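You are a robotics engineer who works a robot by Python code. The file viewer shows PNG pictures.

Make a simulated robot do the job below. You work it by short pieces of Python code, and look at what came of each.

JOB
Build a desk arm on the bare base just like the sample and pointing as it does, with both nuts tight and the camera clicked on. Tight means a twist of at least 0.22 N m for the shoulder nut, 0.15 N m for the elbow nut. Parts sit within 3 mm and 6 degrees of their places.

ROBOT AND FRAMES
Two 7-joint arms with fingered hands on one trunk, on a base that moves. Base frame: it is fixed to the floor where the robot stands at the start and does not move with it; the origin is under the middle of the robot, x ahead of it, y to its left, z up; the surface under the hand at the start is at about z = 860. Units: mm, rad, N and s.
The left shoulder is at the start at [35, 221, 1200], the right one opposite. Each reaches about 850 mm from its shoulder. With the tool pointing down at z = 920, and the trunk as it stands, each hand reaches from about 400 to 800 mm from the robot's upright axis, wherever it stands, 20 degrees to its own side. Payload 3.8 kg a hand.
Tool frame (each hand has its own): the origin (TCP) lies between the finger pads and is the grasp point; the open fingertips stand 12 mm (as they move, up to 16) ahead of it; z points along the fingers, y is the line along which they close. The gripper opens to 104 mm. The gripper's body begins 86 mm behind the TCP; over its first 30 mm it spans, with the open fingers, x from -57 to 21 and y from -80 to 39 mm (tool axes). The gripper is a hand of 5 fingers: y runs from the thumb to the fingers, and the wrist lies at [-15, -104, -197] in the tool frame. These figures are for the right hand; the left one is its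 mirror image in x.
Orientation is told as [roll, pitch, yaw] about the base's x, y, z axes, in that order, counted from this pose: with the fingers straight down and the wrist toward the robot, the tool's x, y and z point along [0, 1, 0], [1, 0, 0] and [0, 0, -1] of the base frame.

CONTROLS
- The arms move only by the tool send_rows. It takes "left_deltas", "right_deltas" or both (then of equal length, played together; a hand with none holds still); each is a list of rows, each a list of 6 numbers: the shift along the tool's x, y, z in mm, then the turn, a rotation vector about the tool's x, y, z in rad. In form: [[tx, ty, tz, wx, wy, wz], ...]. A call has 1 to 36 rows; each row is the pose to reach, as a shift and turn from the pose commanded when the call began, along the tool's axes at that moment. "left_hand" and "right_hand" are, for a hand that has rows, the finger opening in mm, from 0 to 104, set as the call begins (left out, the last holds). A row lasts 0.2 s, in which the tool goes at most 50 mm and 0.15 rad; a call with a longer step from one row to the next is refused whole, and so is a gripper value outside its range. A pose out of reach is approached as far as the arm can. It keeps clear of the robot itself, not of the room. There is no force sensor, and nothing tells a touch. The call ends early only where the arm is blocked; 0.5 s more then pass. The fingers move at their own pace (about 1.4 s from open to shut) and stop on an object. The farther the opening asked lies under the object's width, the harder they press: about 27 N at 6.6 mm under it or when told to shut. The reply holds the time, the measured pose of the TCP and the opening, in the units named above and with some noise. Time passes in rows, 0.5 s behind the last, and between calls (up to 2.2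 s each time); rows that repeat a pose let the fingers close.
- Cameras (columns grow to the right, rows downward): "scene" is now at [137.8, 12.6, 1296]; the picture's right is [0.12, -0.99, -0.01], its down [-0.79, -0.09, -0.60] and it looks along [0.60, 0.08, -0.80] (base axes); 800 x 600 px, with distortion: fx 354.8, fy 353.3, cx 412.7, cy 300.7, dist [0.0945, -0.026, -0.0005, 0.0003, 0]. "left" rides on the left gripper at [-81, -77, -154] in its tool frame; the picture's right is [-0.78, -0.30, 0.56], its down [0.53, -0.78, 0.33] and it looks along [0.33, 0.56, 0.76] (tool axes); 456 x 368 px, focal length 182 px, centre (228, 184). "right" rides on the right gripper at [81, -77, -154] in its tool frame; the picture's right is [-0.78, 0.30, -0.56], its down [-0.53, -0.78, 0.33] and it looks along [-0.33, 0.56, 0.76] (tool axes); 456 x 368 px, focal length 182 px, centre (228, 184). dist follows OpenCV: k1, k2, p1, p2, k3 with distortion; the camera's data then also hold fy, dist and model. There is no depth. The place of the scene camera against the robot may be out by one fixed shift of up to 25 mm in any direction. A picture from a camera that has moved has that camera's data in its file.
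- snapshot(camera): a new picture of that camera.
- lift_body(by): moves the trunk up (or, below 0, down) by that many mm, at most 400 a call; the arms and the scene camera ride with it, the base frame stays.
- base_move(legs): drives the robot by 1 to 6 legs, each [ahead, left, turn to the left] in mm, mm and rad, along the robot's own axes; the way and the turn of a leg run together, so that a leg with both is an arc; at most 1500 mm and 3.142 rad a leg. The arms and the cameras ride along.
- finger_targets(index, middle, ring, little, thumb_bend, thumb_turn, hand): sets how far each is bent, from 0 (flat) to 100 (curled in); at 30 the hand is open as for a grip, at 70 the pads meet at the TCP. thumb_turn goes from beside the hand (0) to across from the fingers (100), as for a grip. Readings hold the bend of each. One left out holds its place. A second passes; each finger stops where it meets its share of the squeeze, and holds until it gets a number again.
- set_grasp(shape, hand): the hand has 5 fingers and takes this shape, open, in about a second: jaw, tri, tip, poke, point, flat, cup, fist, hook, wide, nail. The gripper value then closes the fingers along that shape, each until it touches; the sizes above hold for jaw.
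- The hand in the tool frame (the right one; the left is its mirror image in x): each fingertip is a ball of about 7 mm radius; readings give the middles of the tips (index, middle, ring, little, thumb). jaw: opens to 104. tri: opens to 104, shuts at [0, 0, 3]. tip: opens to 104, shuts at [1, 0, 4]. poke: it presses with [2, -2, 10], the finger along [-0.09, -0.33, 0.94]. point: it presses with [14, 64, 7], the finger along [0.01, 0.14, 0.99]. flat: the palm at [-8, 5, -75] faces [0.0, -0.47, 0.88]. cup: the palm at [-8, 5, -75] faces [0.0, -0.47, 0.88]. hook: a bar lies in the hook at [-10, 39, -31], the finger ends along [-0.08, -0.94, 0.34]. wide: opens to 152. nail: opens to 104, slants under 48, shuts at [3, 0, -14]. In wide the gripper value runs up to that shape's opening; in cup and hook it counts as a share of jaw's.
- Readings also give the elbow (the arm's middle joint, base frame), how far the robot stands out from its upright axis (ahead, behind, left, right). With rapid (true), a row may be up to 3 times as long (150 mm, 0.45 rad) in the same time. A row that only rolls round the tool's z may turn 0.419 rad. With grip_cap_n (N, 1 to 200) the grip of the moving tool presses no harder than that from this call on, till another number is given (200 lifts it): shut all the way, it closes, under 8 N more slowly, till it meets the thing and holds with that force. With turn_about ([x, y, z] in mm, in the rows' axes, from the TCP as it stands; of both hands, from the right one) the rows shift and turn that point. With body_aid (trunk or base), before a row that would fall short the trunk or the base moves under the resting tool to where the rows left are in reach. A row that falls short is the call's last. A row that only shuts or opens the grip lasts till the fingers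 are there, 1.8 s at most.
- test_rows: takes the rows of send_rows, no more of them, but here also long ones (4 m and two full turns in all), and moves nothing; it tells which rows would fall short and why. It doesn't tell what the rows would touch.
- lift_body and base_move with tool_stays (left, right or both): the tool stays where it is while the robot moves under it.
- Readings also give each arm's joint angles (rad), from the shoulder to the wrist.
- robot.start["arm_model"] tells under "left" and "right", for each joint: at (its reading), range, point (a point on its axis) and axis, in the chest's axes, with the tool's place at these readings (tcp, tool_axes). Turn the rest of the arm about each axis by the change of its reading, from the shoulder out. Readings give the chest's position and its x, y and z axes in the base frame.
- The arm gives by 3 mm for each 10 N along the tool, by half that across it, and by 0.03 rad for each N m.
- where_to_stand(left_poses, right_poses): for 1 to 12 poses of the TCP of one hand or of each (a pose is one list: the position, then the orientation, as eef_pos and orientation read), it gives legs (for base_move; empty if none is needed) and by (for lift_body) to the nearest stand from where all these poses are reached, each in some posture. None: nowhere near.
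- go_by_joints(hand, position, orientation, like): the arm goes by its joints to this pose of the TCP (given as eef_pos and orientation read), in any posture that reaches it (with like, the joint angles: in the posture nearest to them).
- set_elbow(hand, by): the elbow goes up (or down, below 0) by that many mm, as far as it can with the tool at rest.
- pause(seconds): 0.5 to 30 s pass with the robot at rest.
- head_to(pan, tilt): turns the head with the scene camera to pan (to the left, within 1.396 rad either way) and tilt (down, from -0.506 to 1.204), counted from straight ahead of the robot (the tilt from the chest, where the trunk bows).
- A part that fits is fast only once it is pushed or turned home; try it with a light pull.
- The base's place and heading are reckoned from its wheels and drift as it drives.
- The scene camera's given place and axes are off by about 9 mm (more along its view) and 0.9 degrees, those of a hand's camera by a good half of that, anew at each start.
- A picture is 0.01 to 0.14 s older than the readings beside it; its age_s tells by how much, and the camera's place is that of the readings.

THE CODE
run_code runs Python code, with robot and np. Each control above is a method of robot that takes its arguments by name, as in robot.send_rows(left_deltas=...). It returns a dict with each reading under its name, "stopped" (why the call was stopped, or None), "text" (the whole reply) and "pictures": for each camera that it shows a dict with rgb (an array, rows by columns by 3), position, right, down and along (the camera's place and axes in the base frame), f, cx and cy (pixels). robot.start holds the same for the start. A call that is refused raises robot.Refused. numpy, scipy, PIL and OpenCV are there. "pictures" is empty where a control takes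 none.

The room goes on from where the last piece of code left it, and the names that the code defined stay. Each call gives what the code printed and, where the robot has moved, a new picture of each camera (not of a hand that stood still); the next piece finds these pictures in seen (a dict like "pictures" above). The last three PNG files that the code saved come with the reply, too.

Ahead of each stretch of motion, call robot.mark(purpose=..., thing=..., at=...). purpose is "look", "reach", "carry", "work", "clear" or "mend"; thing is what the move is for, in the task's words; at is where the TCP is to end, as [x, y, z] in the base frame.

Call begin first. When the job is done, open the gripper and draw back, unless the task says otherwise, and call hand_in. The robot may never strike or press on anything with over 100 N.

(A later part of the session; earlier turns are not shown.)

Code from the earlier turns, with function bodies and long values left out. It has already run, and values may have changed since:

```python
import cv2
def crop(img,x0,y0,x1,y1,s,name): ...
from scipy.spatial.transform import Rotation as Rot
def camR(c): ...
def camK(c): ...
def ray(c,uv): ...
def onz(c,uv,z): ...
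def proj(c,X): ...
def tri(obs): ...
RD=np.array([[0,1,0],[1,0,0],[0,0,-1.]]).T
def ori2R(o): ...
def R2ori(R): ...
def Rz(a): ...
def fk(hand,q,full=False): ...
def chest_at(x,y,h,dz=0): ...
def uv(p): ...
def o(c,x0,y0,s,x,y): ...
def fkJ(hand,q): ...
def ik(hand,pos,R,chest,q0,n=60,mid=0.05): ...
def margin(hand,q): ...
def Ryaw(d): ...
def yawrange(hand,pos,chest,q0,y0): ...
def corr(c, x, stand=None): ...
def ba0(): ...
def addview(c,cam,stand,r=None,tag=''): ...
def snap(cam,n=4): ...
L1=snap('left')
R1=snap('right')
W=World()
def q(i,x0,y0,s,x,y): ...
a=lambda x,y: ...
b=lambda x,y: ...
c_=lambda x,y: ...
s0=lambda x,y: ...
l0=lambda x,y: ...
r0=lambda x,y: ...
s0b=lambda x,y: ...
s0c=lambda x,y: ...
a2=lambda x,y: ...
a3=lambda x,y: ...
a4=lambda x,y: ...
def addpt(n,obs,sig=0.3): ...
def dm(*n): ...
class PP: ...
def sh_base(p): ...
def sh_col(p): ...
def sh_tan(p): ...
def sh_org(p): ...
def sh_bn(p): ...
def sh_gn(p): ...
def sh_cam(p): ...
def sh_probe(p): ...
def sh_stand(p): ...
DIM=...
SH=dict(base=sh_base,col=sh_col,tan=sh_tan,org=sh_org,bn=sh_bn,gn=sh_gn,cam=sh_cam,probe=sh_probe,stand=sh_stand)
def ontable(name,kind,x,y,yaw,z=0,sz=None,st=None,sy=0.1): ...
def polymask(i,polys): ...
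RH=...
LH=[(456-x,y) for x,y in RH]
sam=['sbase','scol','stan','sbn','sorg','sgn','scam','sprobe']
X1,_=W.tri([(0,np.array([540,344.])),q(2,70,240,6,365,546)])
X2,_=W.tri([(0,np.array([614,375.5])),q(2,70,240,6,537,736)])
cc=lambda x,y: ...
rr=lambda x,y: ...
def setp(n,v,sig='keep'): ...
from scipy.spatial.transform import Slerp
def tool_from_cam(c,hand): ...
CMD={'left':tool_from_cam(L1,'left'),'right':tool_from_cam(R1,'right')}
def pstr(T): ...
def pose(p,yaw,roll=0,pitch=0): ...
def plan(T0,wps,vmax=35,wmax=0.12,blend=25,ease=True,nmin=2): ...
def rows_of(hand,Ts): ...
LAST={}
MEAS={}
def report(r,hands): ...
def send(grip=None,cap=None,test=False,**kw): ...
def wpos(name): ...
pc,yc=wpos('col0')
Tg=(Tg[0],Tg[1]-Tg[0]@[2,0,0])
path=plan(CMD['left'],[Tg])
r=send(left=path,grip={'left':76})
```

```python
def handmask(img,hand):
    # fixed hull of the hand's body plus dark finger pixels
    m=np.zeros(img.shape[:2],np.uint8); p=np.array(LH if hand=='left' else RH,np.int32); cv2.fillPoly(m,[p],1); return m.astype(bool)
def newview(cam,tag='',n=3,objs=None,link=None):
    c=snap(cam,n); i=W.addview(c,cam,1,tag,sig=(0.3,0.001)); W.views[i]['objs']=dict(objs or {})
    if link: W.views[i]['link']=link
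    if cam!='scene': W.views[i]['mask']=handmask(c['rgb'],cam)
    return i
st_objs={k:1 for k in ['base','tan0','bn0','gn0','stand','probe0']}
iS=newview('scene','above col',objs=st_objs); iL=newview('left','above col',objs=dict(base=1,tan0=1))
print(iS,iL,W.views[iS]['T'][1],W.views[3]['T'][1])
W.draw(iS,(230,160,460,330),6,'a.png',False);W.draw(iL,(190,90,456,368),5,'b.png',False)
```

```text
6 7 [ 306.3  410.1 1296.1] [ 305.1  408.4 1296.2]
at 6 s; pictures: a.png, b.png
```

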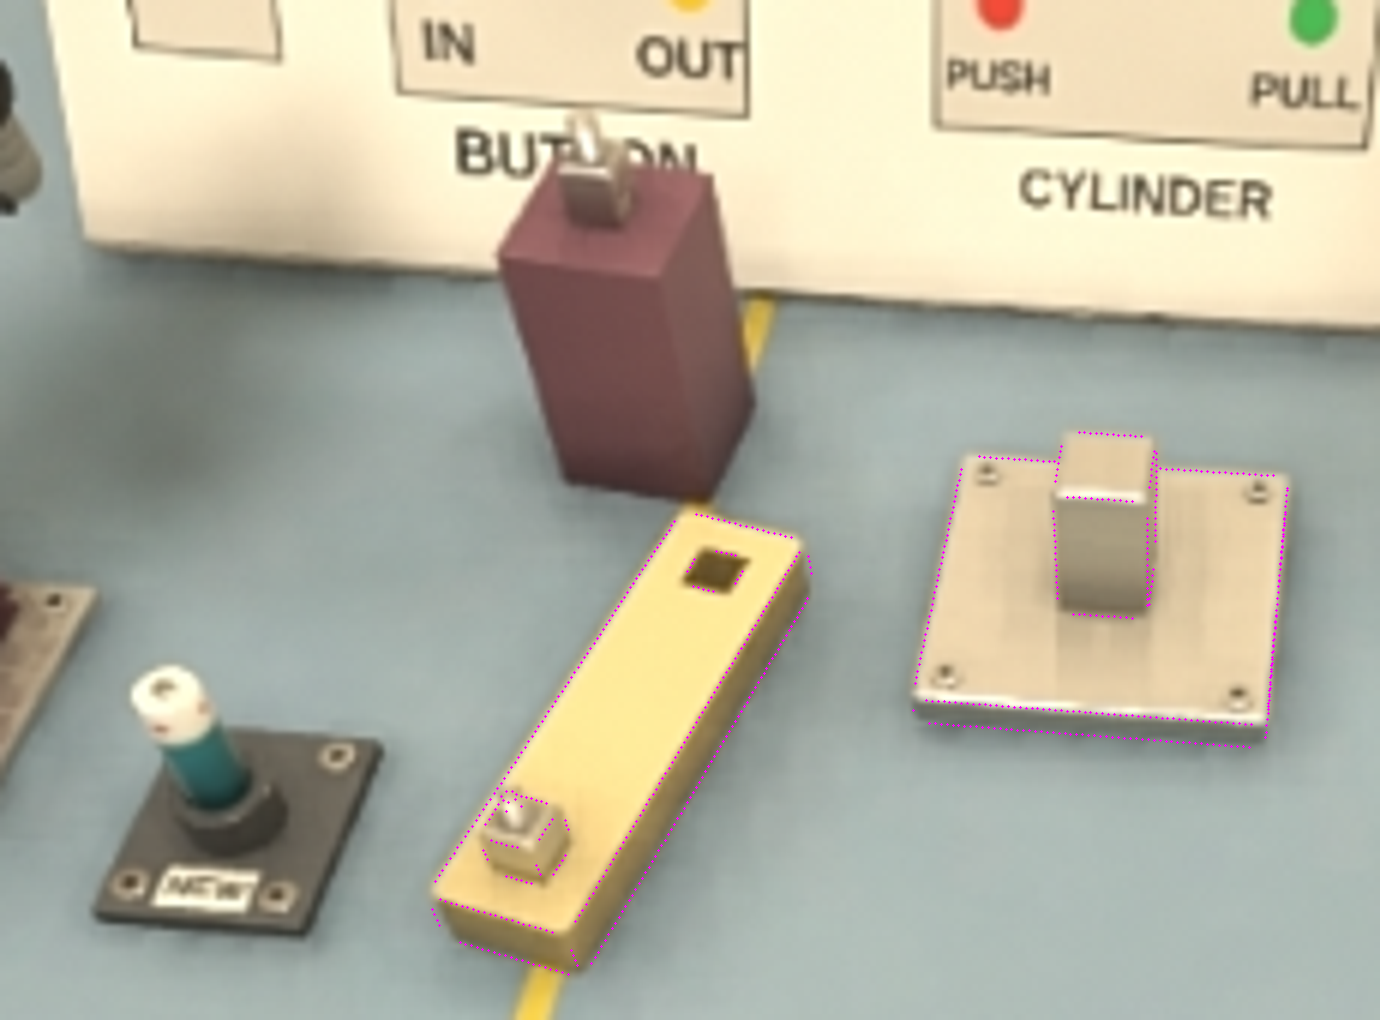

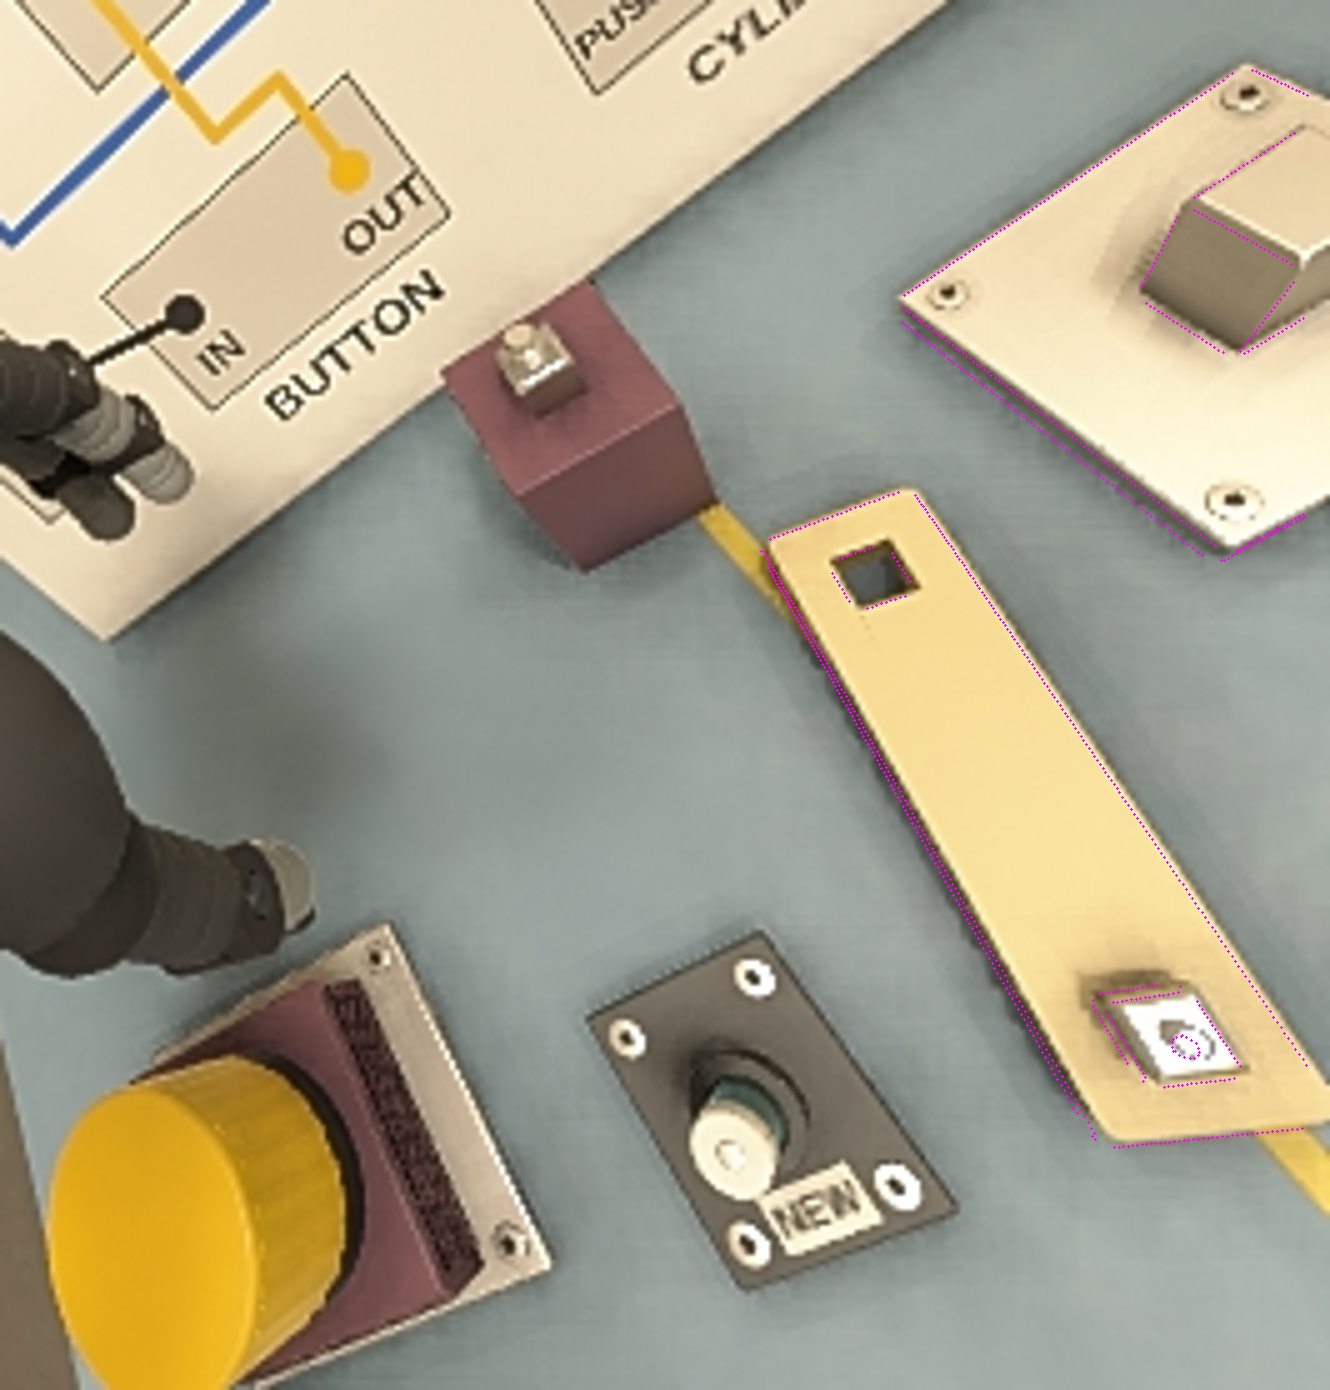

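```python
e=lambda x,y:q(6,230,160,6,x,y); f_=lambda x,y:q(7,190,90,5,x,y)
NL,_=W.tri([e(499,254),f_(520,494)]);NR,_=W.tri([e(659,275),f_(681,404)]);FR,_=W.tri([e(712,176),f_(588,279)]);print(NL,NR,FR)
c=(NL+FR)/2; yw=np.degrees(np.arctan2(*(FR-NR)[[1,0]])); print(c,yw,np.degrees(np.arctan2(*(NL-NR)[[1,0]]))-90)
ontable('col1','col',c[0],c[1],-14.9)
for i in(6,7): W.views[i]['objs']['col1']=1
setp('d_sR',3.2,0.5)
# screws as points in the new views
for n,ob in dict(bNL=[e(945,672),f_(1236,499)],bNR=[e(1238,693)],bFR=[e(1258,489),f_(1247,92)],bFL=[e(987,472),f_(948,292)],nNL=[e(129,882),f_(749,1245)],nNR=[e(278,894),f_(897,1187)],nFR=[e(337,755),f_(755,977)],uFR=[e(55,600),f_(376,957)],uNR=[f_(509,1241)]).items():
    for i,u in ob: W.pts.append((i,'P'+n,u,0.3))
W.fit([6,7],rngs=(3,2,1.5,1.5)); W.fit(range(8),rngs=(1.5,),verbose=False)
W.show('mscene','mleft','mright','table','base','col1','tan0','v6','v7','d_')
W.draw(iS,(230,160,460,330),6,'a.png');W.draw(iL,(250,90,456,330),6,'b.png')
```

```text
[760.44 536.59 940.58] [749.15 496.38 940.33] [789.55 484.28 940.22]
[774.99 510.43 940.4 ] -16.67697827355633 -15.689500674990015
0:base 188/0.16 0:col0 148/0.10 0:tan0 195/0.13 0:bn0 63/0.14 0:gn0 32/0.18 0:stand 87/0.14 0:probe0 60/0.13 1:base 67/0.18 1:tan0 61/0.15 1:gn0 21/0.14 1:stand 82/0.23 1:probe0 46/0.11 2:base 72/0.19 2:gn0 26/0.11 2:stand 71/0.24 2:probe0 30/0.11 3:base 164/0.16 3:col0 177/0.09 3:tan0 226/0.07 3:bn0 69/0.08 3:gn0 40/0.11 3:stand 127/0.14 3:probe0 80/0.08 4:base 194/0.12 4:col0 70/0.15 4:tan0 90/0.09 4:bn0 52/0.46 4:gn0 47/0.17 5:base 102/0.15 5:tan0 125/0.08 5:gn0 20/0.13 5:stand 53/0.35 5:probe0 11/0.20 0:scol 82/0.18 0:stan 94/0.37 0:sbn 46/0.16 0:sorg 64/0.24 0:sgn 17/0.15 0:scam 45/0.27 0:sprobe 63/0.10 0:org0 269/0.06 0:cam0 92/0.14 1:scol 49/0.12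 1:stan 87/0.22 1:sbn 33/0.15 1:sorg 53/0.29 1:sgn 12/0.27 1:scam 26/0.19 1:sprobe 47/0.16 2:scol 50/0.23 2:stan 70/0.23 2:sbn 34/0.18 2:sorg 37/0.23 2:sgn 21/0.13 2:scam 27/0.17 2:sprobe 31/0.18 2:org0 77/0.05 2:cam0 28/0.11 3:scol 94/0.11 3:stan 126/0.25 3:sbn 56/0.14 3:sorg 95/0.18 3:sgn 28/0.14 3:scam 68/0.27 3:sprobe 84/0.12 5:scol 41/0.12 5:stan 40/0.26 5:sbn 25/0.16 5:sorg 44/0.14 5:scam 13/0.54 5:sprobe 27/0.07 6:base 161/0.15 6:tan0 226/0.07 6:bn0 69/0.09 6:gn0 40/0.10 6:stand 125/0.14 6:probe0 80/0.09 6:col1 152/0.10 7:base 247/0.17 7:tan0 218/0.07 7:col1 144/0.10
mscene .x=1.67(2.22) .y=10.59(1.96) .z=4.91(2.17) .a=-0.11(0.07) .b=-0.52(0.13) .c=-0.04(0.16)
mleft .x=-2.02(1.97) .y=-4.50(2.00) .z=0.24(1.97) .a=-0.01(0.12) .b=0.48(0.09) .c=0.55(0.15)
mright .x=-2.13(1.96) .y=3.16(1.95) .z=-1.40(2.00) .a=0.26(0.13) .b=0.22(0.11) .c=-0.52(0.16)
table .x=0.00(0.00) .y=0.00(0.00) .z=859.48(1.96) .a=0.00(0.00) .b=0.00(0.00) .c=0.00(0.00)
base .x=701.31(1.91) .y=386.46(1.92) .z=0.00(0.00) .a=0.00(0.00) .b=0.00(0.00) .c=-10.19(0.22)
col1 .x=775.83(2.02) .y=511.06(2.00) .z=0.00(0.00) .a=0.00(0.00) .b=0.00(0.00) .c=-16.50(0.41)
tan0 .x=705.85(1.98) .y=490.49(1.94) .z=0.00(0.00) .a=0.00(0.00) .b=0.00(0.00) .c=156.82(0.20)
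v6 .x=0.01(0.27) .y=0.00(0.26) .z=-0.01(0.23) .a=-0.00(0.04) .b=0.00(0.04) .c=-0.01(0.04)
v7 .x=-0.10(0.27) .y=0.24(0.26) .z=0.04(0.27) .a=-0.01(0.05) .b=-0.02(0.05) .c=0.05(0.04)
d_ bL=91.55(0.20) bH=9.22(0.14) pW=23.82(0.13) pH=42.84(0.22) cW=43.49(0.12) cH=79.52(0.23) tW=14.13(0.44) tH=16.61(0.53) sR=3.26(0.28) sH=28.57(0.98) aW=36.64(0.13) aH=17.95(0.13) aL=100.21(0.31) aE=17.94(0.15) hW=13.96(0.21) t2W=12.28(0.34) t2H=13.25(0.58) s2H=23.06(1.37) bnR=16.55(0.07) bnH=18.95(0.22) gnR=13.08(0.12) gnH=16.80(0.26) oW=30.36(0.25) oH=15.27(0.28) oL=87.85(0.39) oE=14.86(0.36) oE2=15.06(0.28) ohW=13.70(0.34) orR=4.98(0.16) opX=46.64(0.91) opW=7.29(0.99) opH=8.93(1.06) kW=23.69(0.30) kD=21.57(0.25) kH=35.30(0.48) prR=9.58(0.08) prH=16.94(0.25) pnR=4.85(0.13) pnL=80.00(0.00) stL=51.83(0.21) stH=6.15(0.36) stR=13.72(0.09) stT=41.93(0.38)
at 6 s; pictures: a.png, b.png
```

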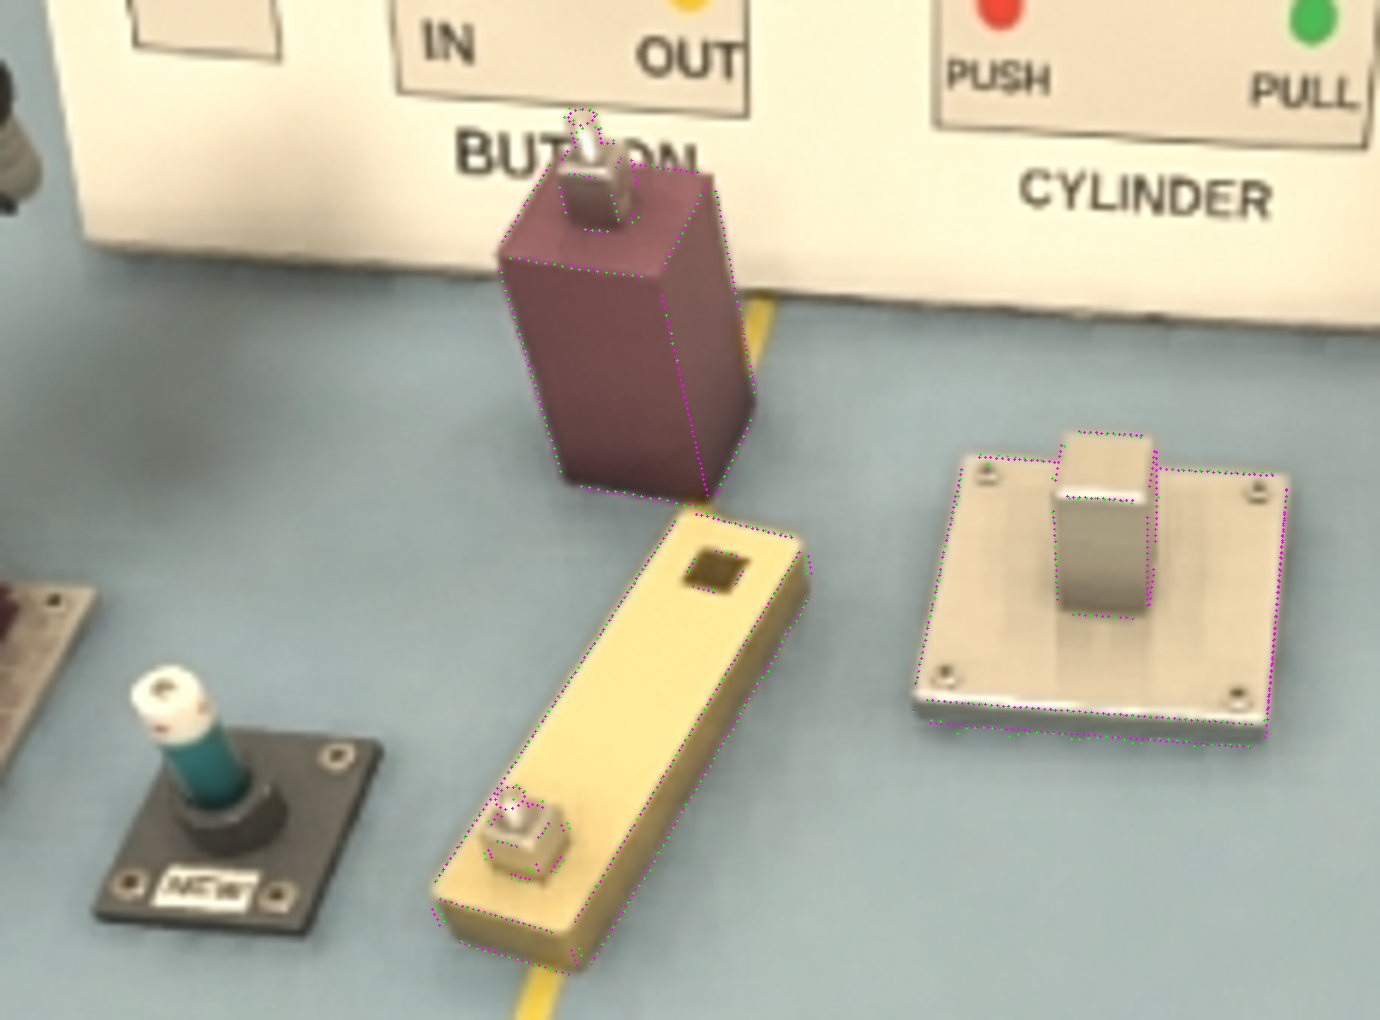

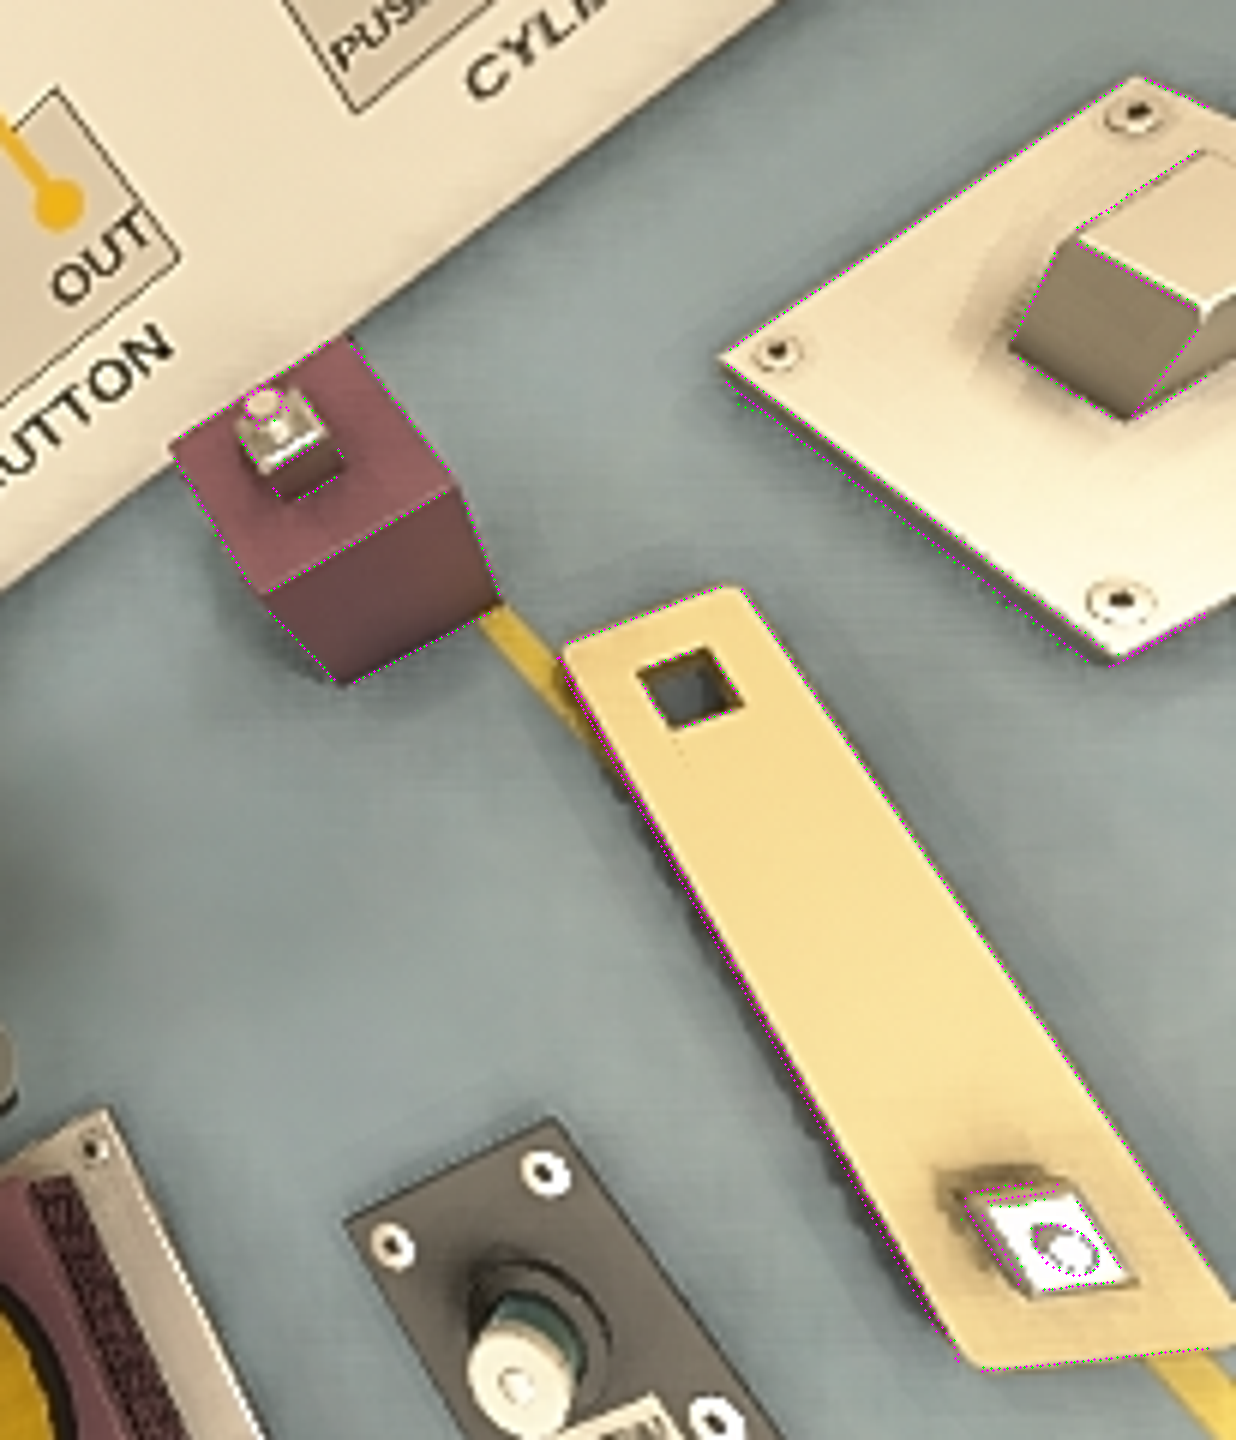

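```python
sg=[]
for ob in ([(6,np.array([448.5,162.5])),(7,np.array([365.5,32.]))],[(6,np.array([344.5,157.])),f_(349,171)],[(6,np.array([325,80.])),(7,np.array([199.5,76.]))],[(6,np.array([371.5,82.])),(7,np.array([239.5,33.]))]):
    X,e_=W.tri(ob); print(X,uv(X),e_)
pc,yc=wpos('col1')
T1=pose([pc[0],pc[1],988],yc);T2=pose([pc[0],pc[1],925],yc)
robot.mark(purpose='reach',thing='column',at=T2[1].round(1).tolist())
path=plan(CMD['left'],[T1,T2],vmax=28,blend=18)
print(np.array([p[1] for p in path]))
r=send(left=path,grip={'left':68}); print(r['left_fingertips'])
```

```text
[850.25 317.06 936.26] [780.66 462.62] [array([-0.21,  0.5 ]), array([-0.03, -0.73])]
[882.53 494.22 936.87] [781.06 642.69] [array([-0.11,  0.16]), array([-0.01, -0.2 ])]
[ 937.6   509.24 1034.21] [832.6  667.23] [array([ 0.01, -0.61]), array([0.36, 0.54])]
[ 925.33  436.05 1033.59] [833.48 593.02] [array([ 0.01, -0.23]), array([0.12, 0.24])]
[[ 757.72  594.01 1002.91]
 [ 762.79  570.82  998.74]
 [ 767.85  547.62  994.57]
 [ 772.91  524.43  990.39]
 [ 775.83  511.07  974.42]
 [ 775.83  511.06  950.31]
 [ 775.83  511.06  933.44]
 [ 775.83  511.06  925.  ]]
t 7.9 left cam-pose [778.12 511.99 924.24] ori [  0.03   0.15 -16.1 ] | meas-cmd [ 2.29  0.93 -0.76] [0.07 0.13 0.41] | read [780.6, 512.8, 922.9] w 67.4 stopped None
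[[-9.3, 40.9, 4.3], [9.0, 40.9, 4.7], [25.0, -7.0, -54.5], [36.3, -8.5, -62.4], [-0.3, -41.2, 2.6]]
at 8 s; pictures: scene, left
```

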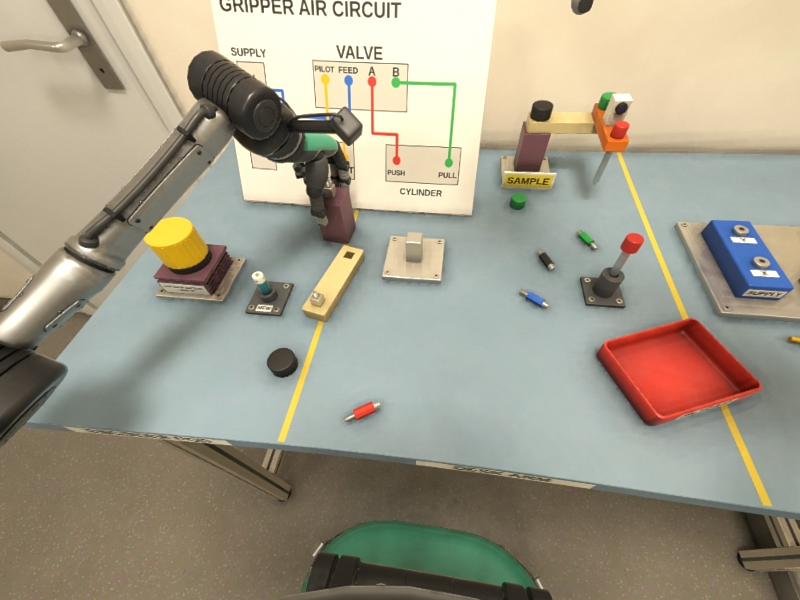

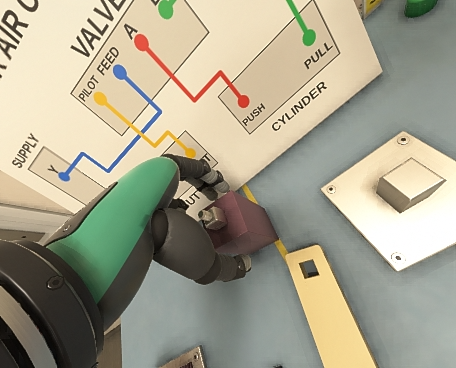

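```python
def darkmask(i,thr=75,dil=3,sat=22):
    im=W.views[i]['img']; mx=im.max(2); mn=im.min(2)
    m=((mx<thr)&(mx-mn<sat)).astype(np.uint8); m=cv2.morphologyEx(m,cv2.MORPH_OPEN,np.ones((3,3),np.uint8))
    return cv2.dilate(m,np.ones((2*dil+1,2*dil+1),np.uint8)).astype(bool)
iS=newview('scene','at col',objs=st_objs); iL=newview('left','at col',objs=dict(base=1,tan0=1,col1=1))
print(iS,iL)
polymask(iL,[LH,[(195,165),(232,170),(232,198),(195,200)]])
g=lambda x,y:q(iL,180,110,5,x,y)
W.fit([iS,iL],rngs=(3,2,1.5),verbose=False)
W.show('mscene','mleft','table','base','col1','v8','v9')
Tt=W.toolT(iL); print(pstr(Tt)); Tc=mul(inv(Tt),W.objT('col1')); print(Tc[1])
im=W.draw(iL,(180,110,456,330),5,None); d=ImageDraw.Draw(im)
def drawtips(im,i,Tt,tips,x0,y0,sc):
    d=ImageDraw.Draw(im); Tc=W.camT(i)
    for tp in tips:
        X=Tt[0]@np.array(tp)+Tt[1]; v=X-Tc[1]; v/=np.linalg.norm(v); a=np.cross(v,[0,0,1.]); a/=np.linalg.norm(a); b=np.cross(v,a)
        an=np.linspace(0,2*np.pi,30); u=(W.proj(i,X+7*(np.cos(an)[:,None]*a+np.sin(an)[:,None]*b))+0.5-[x0,y0])*sc
        d.line([tuple(x) for x in u],fill=(0,255,255))
drawtips(im,iL,Tt,r['left_fingertips'],180,110,5); im.save('a.png')
im=W.draw(iS,(280,130,400,260),8,None,False); drawtips(im,iS,Tt,r['left_fingertips'],280,130,8); im.save('b.png')
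```

```text
8 9
mscene .x=1.79(2.03) .y=10.41(1.92) .z=5.18(2.11) .a=-0.11(0.06) .b=-0.53(0.10) .c=-0.04(0.13)
mleft .x=-1.38(1.90) .y=-4.42(1.96) .z=-0.25(1.92) .a=0.00(0.10) .b=0.41(0.07) .c=0.55(0.12)
table .x=0.00(0.00) .y=0.00(0.00) .z=859.69(1.93) .a=0.00(0.00) .b=0.00(0.00) .c=0.00(0.00)
base .x=701.27(1.89) .y=386.36(1.91) .z=0.00(0.00) .a=0.00(0.00) .b=0.00(0.00) .c=-10.30(0.17)
col1 .x=775.68(1.99) .y=510.90(1.98) .z=0.00(0.00) .a=0.00(0.00) .b=0.00(0.00) .c=-16.58(0.32)
v8 .x=-0.01(0.27) .y=0.01(0.26) .z=-0.03(0.21) .a=-0.00(0.04) .b=0.00(0.04) .c=-0.01(0.03)
v9 .x=0.14(0.26) .y=0.14(0.24) .z=0.12(0.25) .a=-0.03(0.05) .b=-0.03(0.05) .c=0.03(0.04)
[778.03 512.18 924.08] ori [  0.08   0.16 -16.08]
[-1.97 -1.72 64.39]
at 8 s; pictures: a.png, b.png
```

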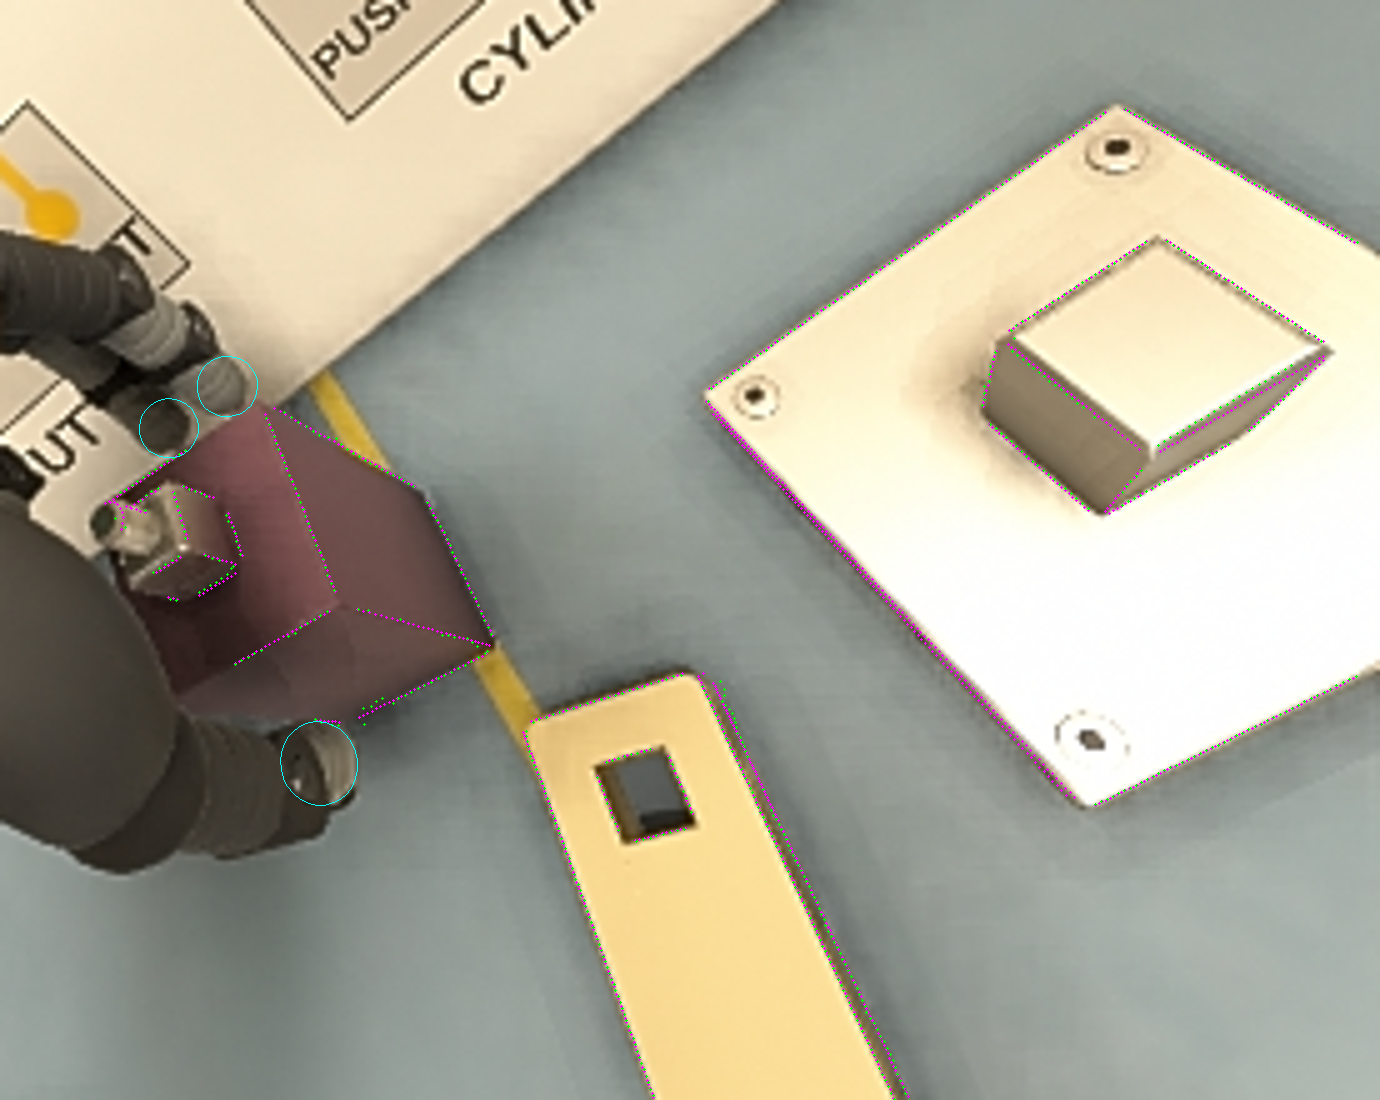

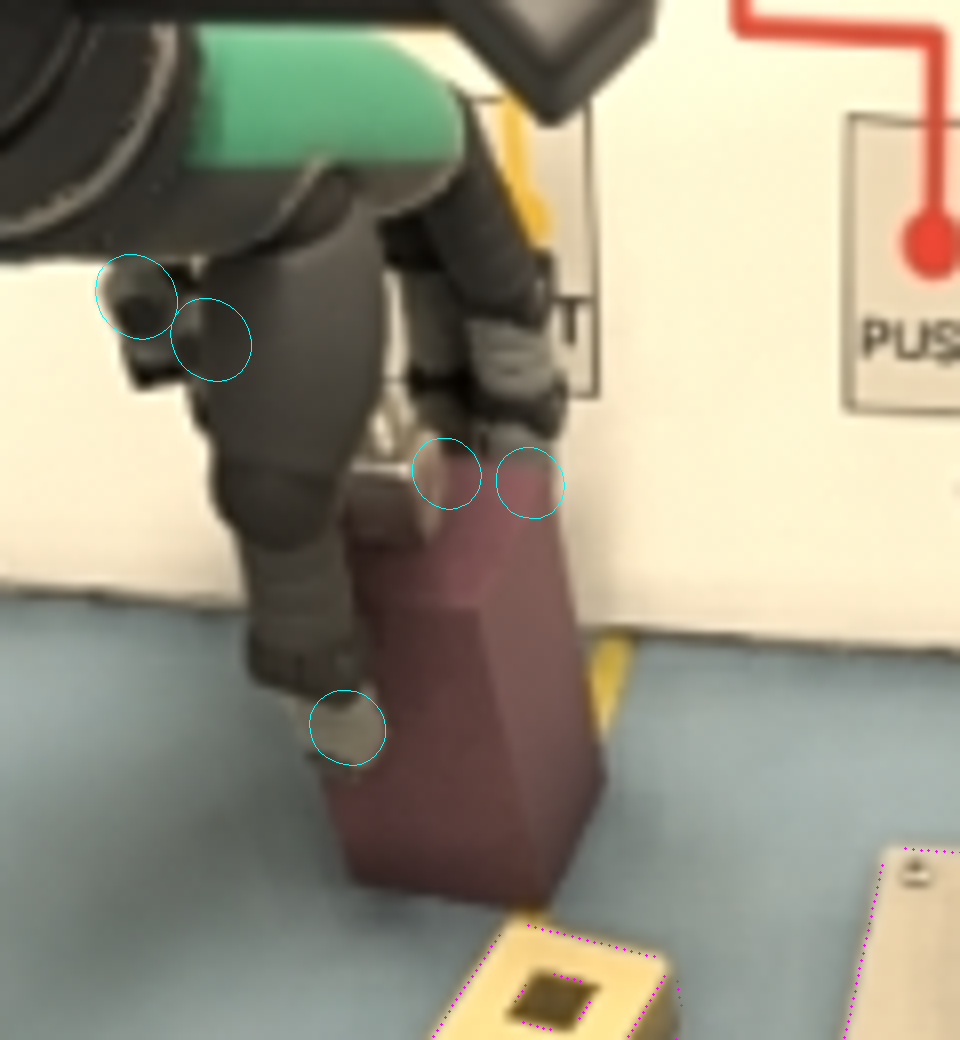

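```python
def goal(hand,Tw):
    # commanded pose that should give the measured pose Tw, keeping the present offset between commanded and measured
    Tm=MEAS[hand];Tc=CMD[hand]
    return (Tw[0]@Tm[0].T@Tc[0],Tw[1]+(Tc[1]-Tm[1]))
pc,yc=wpos('col1')
Tg=goal('left',pose([pc[0],pc[1],924.5],yc))
r=send(left=[Tg]*6,grip={'left':30}); print(r['left_fingertips'],r['left_bend'])
```

```text
t 9.5 left cam-pose [776.51 510.78 925.01] ori [  0.05  -0.26 -16.95] | meas-cmd [ 3.13  0.82 -0.25] [ 0.04 -0.13  0.04] | read [776.8, 510.9, 922.4] w 35.1 stopped None
[[-8.6, 26.9, 3.5], [8.5, 26.2, 4.2], [25.5, -7.2, -61.6], [35.7, -7.1, -67.5], [-0.3, -26.3, 3.0]] [56.0, 56.0, 99.0, 100.0, 55.0, 100.0]
at 9 s; pictures: scene, left
```

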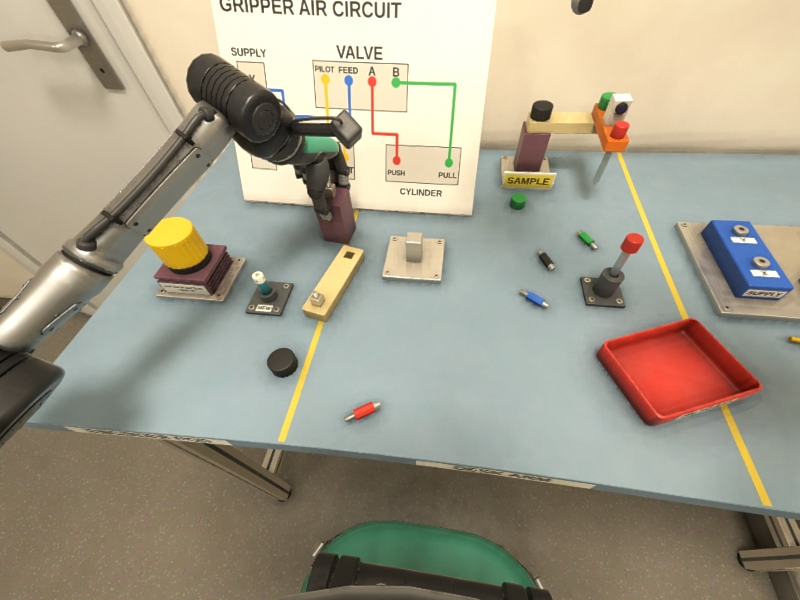

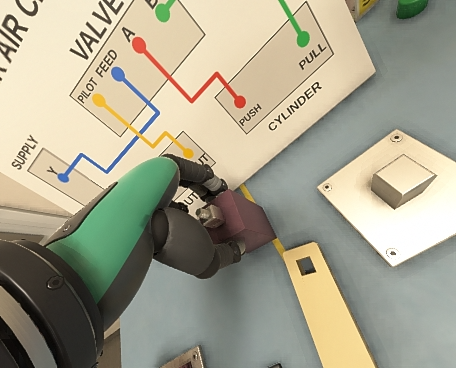

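```python
def held(name,kind,hand,i,Tw,sig=(5,5,5,0.1,0.1,0.1)):
    Tt=mul(W.toolT(i),(W.RDT,np.zeros(3))); T=mul(inv(Tt),Tw)
    yaw=np.arctan2(T[0][1,0],T[0][0,0]); ab=Rot.from_matrix(T[0]@Rz(-yaw)).as_rotvec()
    for k in range(3):
        yaw+=ab[2]; ab=Rot.from_matrix(T[0]@Rz(-yaw)).as_rotvec()
    W.addobj(name,SH[kind],DIM[kind],[*T[1],ab[0],ab[1],yaw],sig,hand=hand)
def tipmask(i,hand_i,tips,rad=11):
    Tt=W.toolT(hand_i); v=W.views[i]; m=np.zeros(v['img'].shape[:2],np.uint8); Tc=W.camT(i)
    for tp in tips:
        for back,rr_ in((0,rad),(10,rad+1),(20,rad+2),(30,rad+3)):
            X=Tt[0]@(np.array(tp)+[0,np.sign(tp[1])*back*0.55,-back])+Tt[1]; u=W.proj(i,X)[0]
            cv2.circle(m,(int(round(u[0])),int(round(u[1]))),int(round(rr_*v['K'][0]/((X-Tc[1])@Tc[0][:,2]))),1,-1)
    return m.astype(bool)
iL=newview('left','col gripped',objs=dict(base=1,tan0=1)); iS=newview('scene','col gripped',objs=st_objs,link={'left':iL})
held('colH0','col','left',iL,W.objT('col1'))
tips=[r['left_fingertips'][k] for k in(0,1,4)]
W.views[iL]['mask']|=tipmask(iL,iL,tips); W.views[iS]['mask']=tipmask(iS,iL,tips)
for i in(iL,iS): W.views[i]['objs']['colH0']=1
W.fit([iS,iL],rngs=(3,2,1.5),verbose=False)
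W.show('colH0','v%d'%iL); print(pstr(mul(W.objT('colH0',iL),(RD,np.zeros(3)))))
im=W.draw(iL,(160,150,320,300),8,None); drawtips(im,iL,W.toolT(iL),r['left_fingertips'],160,150,8); im.save('a.png')
im=W.draw(iS,(280,130,400,260),8,None); drawtips(im,iS,W.toolT(iL),r['left_fingertips'],280,130,8); im.save('b.png')
```

```text
colH0 .x=-0.96(1.91) .y=-1.05(1.81) .z=-64.24(1.86) .a=0.02(0.22) .b=0.23(0.21) .c=0.45(0.45)
v10 .x=0.72(0.22) .y=0.68(0.22) .z=0.05(0.21) .a=-0.13(0.04) .b=0.03(0.05) .c=0.03(0.04)
[774.38 510.37 859.97] ori [  0.1    0.1  -16.46]
at 9 s; pictures: a.png, b.png
```

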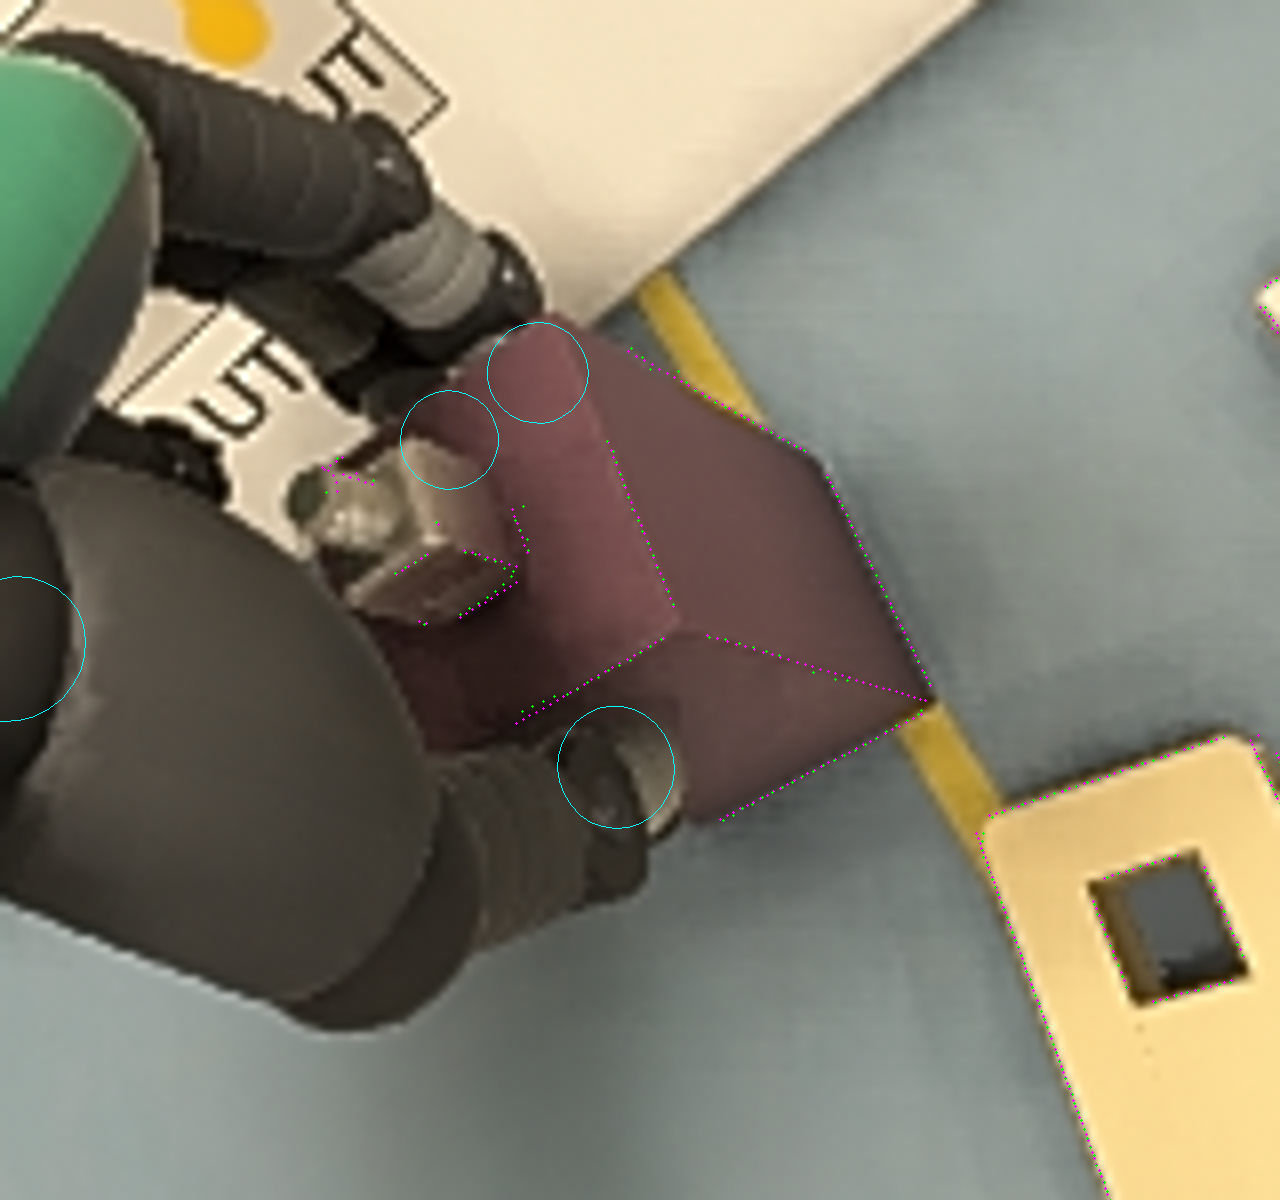

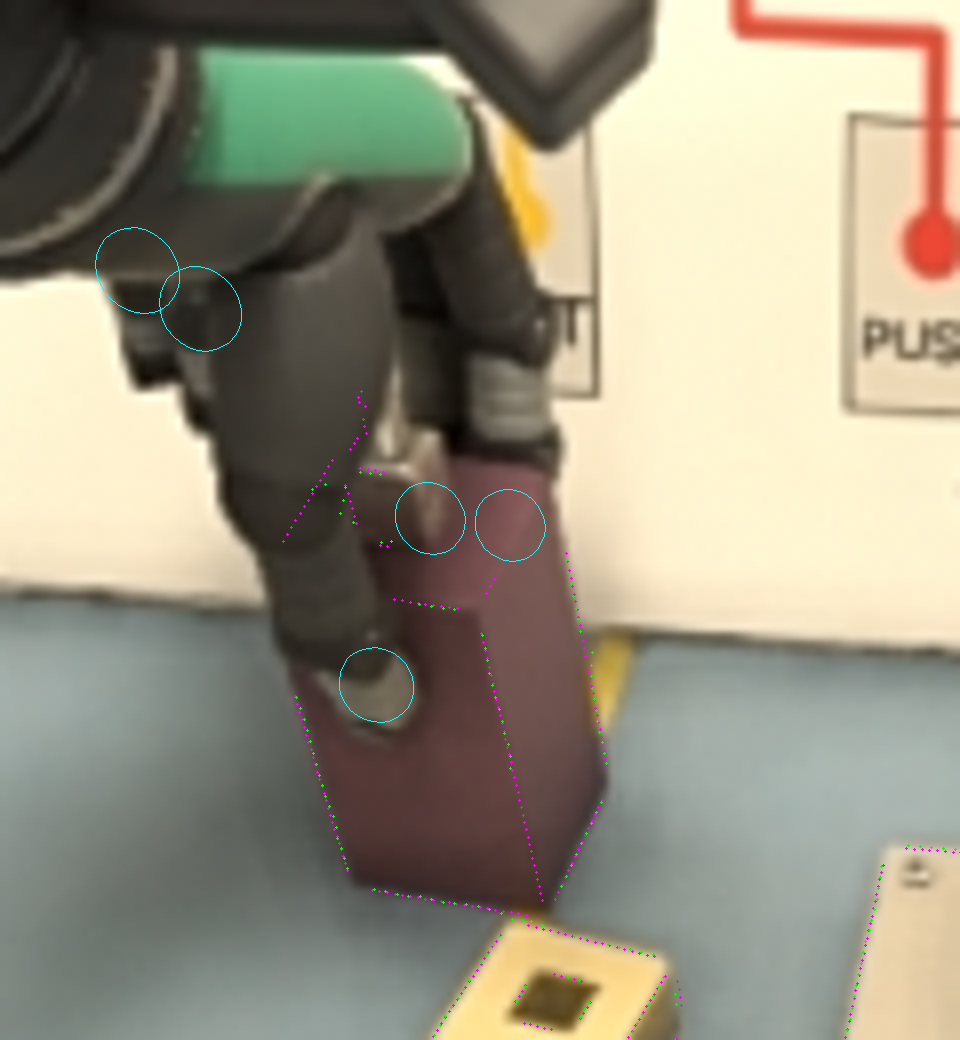

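```python
for i,v in enumerate(W.views):
    if v['cam']!='scene':
        for k in 'xyz': W.prior[v['g']+'.'+k]=(0,0.6)
        for k in 'abc': W.prior[v['g']+'.'+k]=(0,0.0018)
def newview(cam,tag='',n=3,objs=None,link=None):
    c=snap(cam,n); i=W.addview(c,cam,1,tag,sig=(0.6,0.0018) if cam!='scene' else (0.4,0.001)); W.views[i]['objs']=dict(objs or {})
    if link: W.views[i]['link']=link
    if cam!='scene': W.views[i]['mask']=handmask(c['rgb'],cam)
    return i
def tool_for(name,Tw):
    # tool pose that puts the held object at Tw
    return mul(mul(Tw,inv(W.relT(name))),inv((W.RDT,np.zeros(3))))
def up(T,dz): return (T[0],T[1]+[0,0,dz])
Tb=W.objT('base'); zpeg=W.p['d_bH']+W.p['d_pH']
Tg=tool_for('colH0',up(Tb,zpeg+7)); print(pstr(Tg))
Tg=goal('left',Tg)
robot.mark(purpose='carry',thing='column',at=up(Tg,-50)[1].round(1).tolist())
path=plan(CMD['left'],[up(CMD['left'],62),up(Tg,8),Tg],vmax=26,blend=22)
print(np.array([p[1] for p in path]))
r=send(left=path); print(r['left_fingertips'])
```

```text
[701.57 386.59 982.67] ori [ -0.02  -0.23 -10.6 ]
[[773.39 509.97 937.26]
 [773.39 509.97 961.27]
 [771.51 506.86 984.41]
 [759.46 486.89 987.94]
 [747.06 466.34 988.54]
 [734.66 445.79 989.15]
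 [722.25 425.24 989.75]
 [709.85 404.69 990.36]
 [701.26 390.46 989.07]
 [698.44 385.78 982.91]]
t 11.9 left cam-pose [700.18 386.6  983.68] ori [ -0.05   0.11 -10.5 ] | meas-cmd [1.74 0.82 0.76] [0.08 0.22 0.14] | read [702.4, 386.7, 983.0] w 34.7 stopped None
[[-8.5, 26.3, 3.3], [8.8, 24.8, 4.4], [24.8, -4.8, -66.3], [37.0, -5.1, -69.5], [-0.4, -27.9, 2.7]]
at 12 s; pictures: scene, left
```

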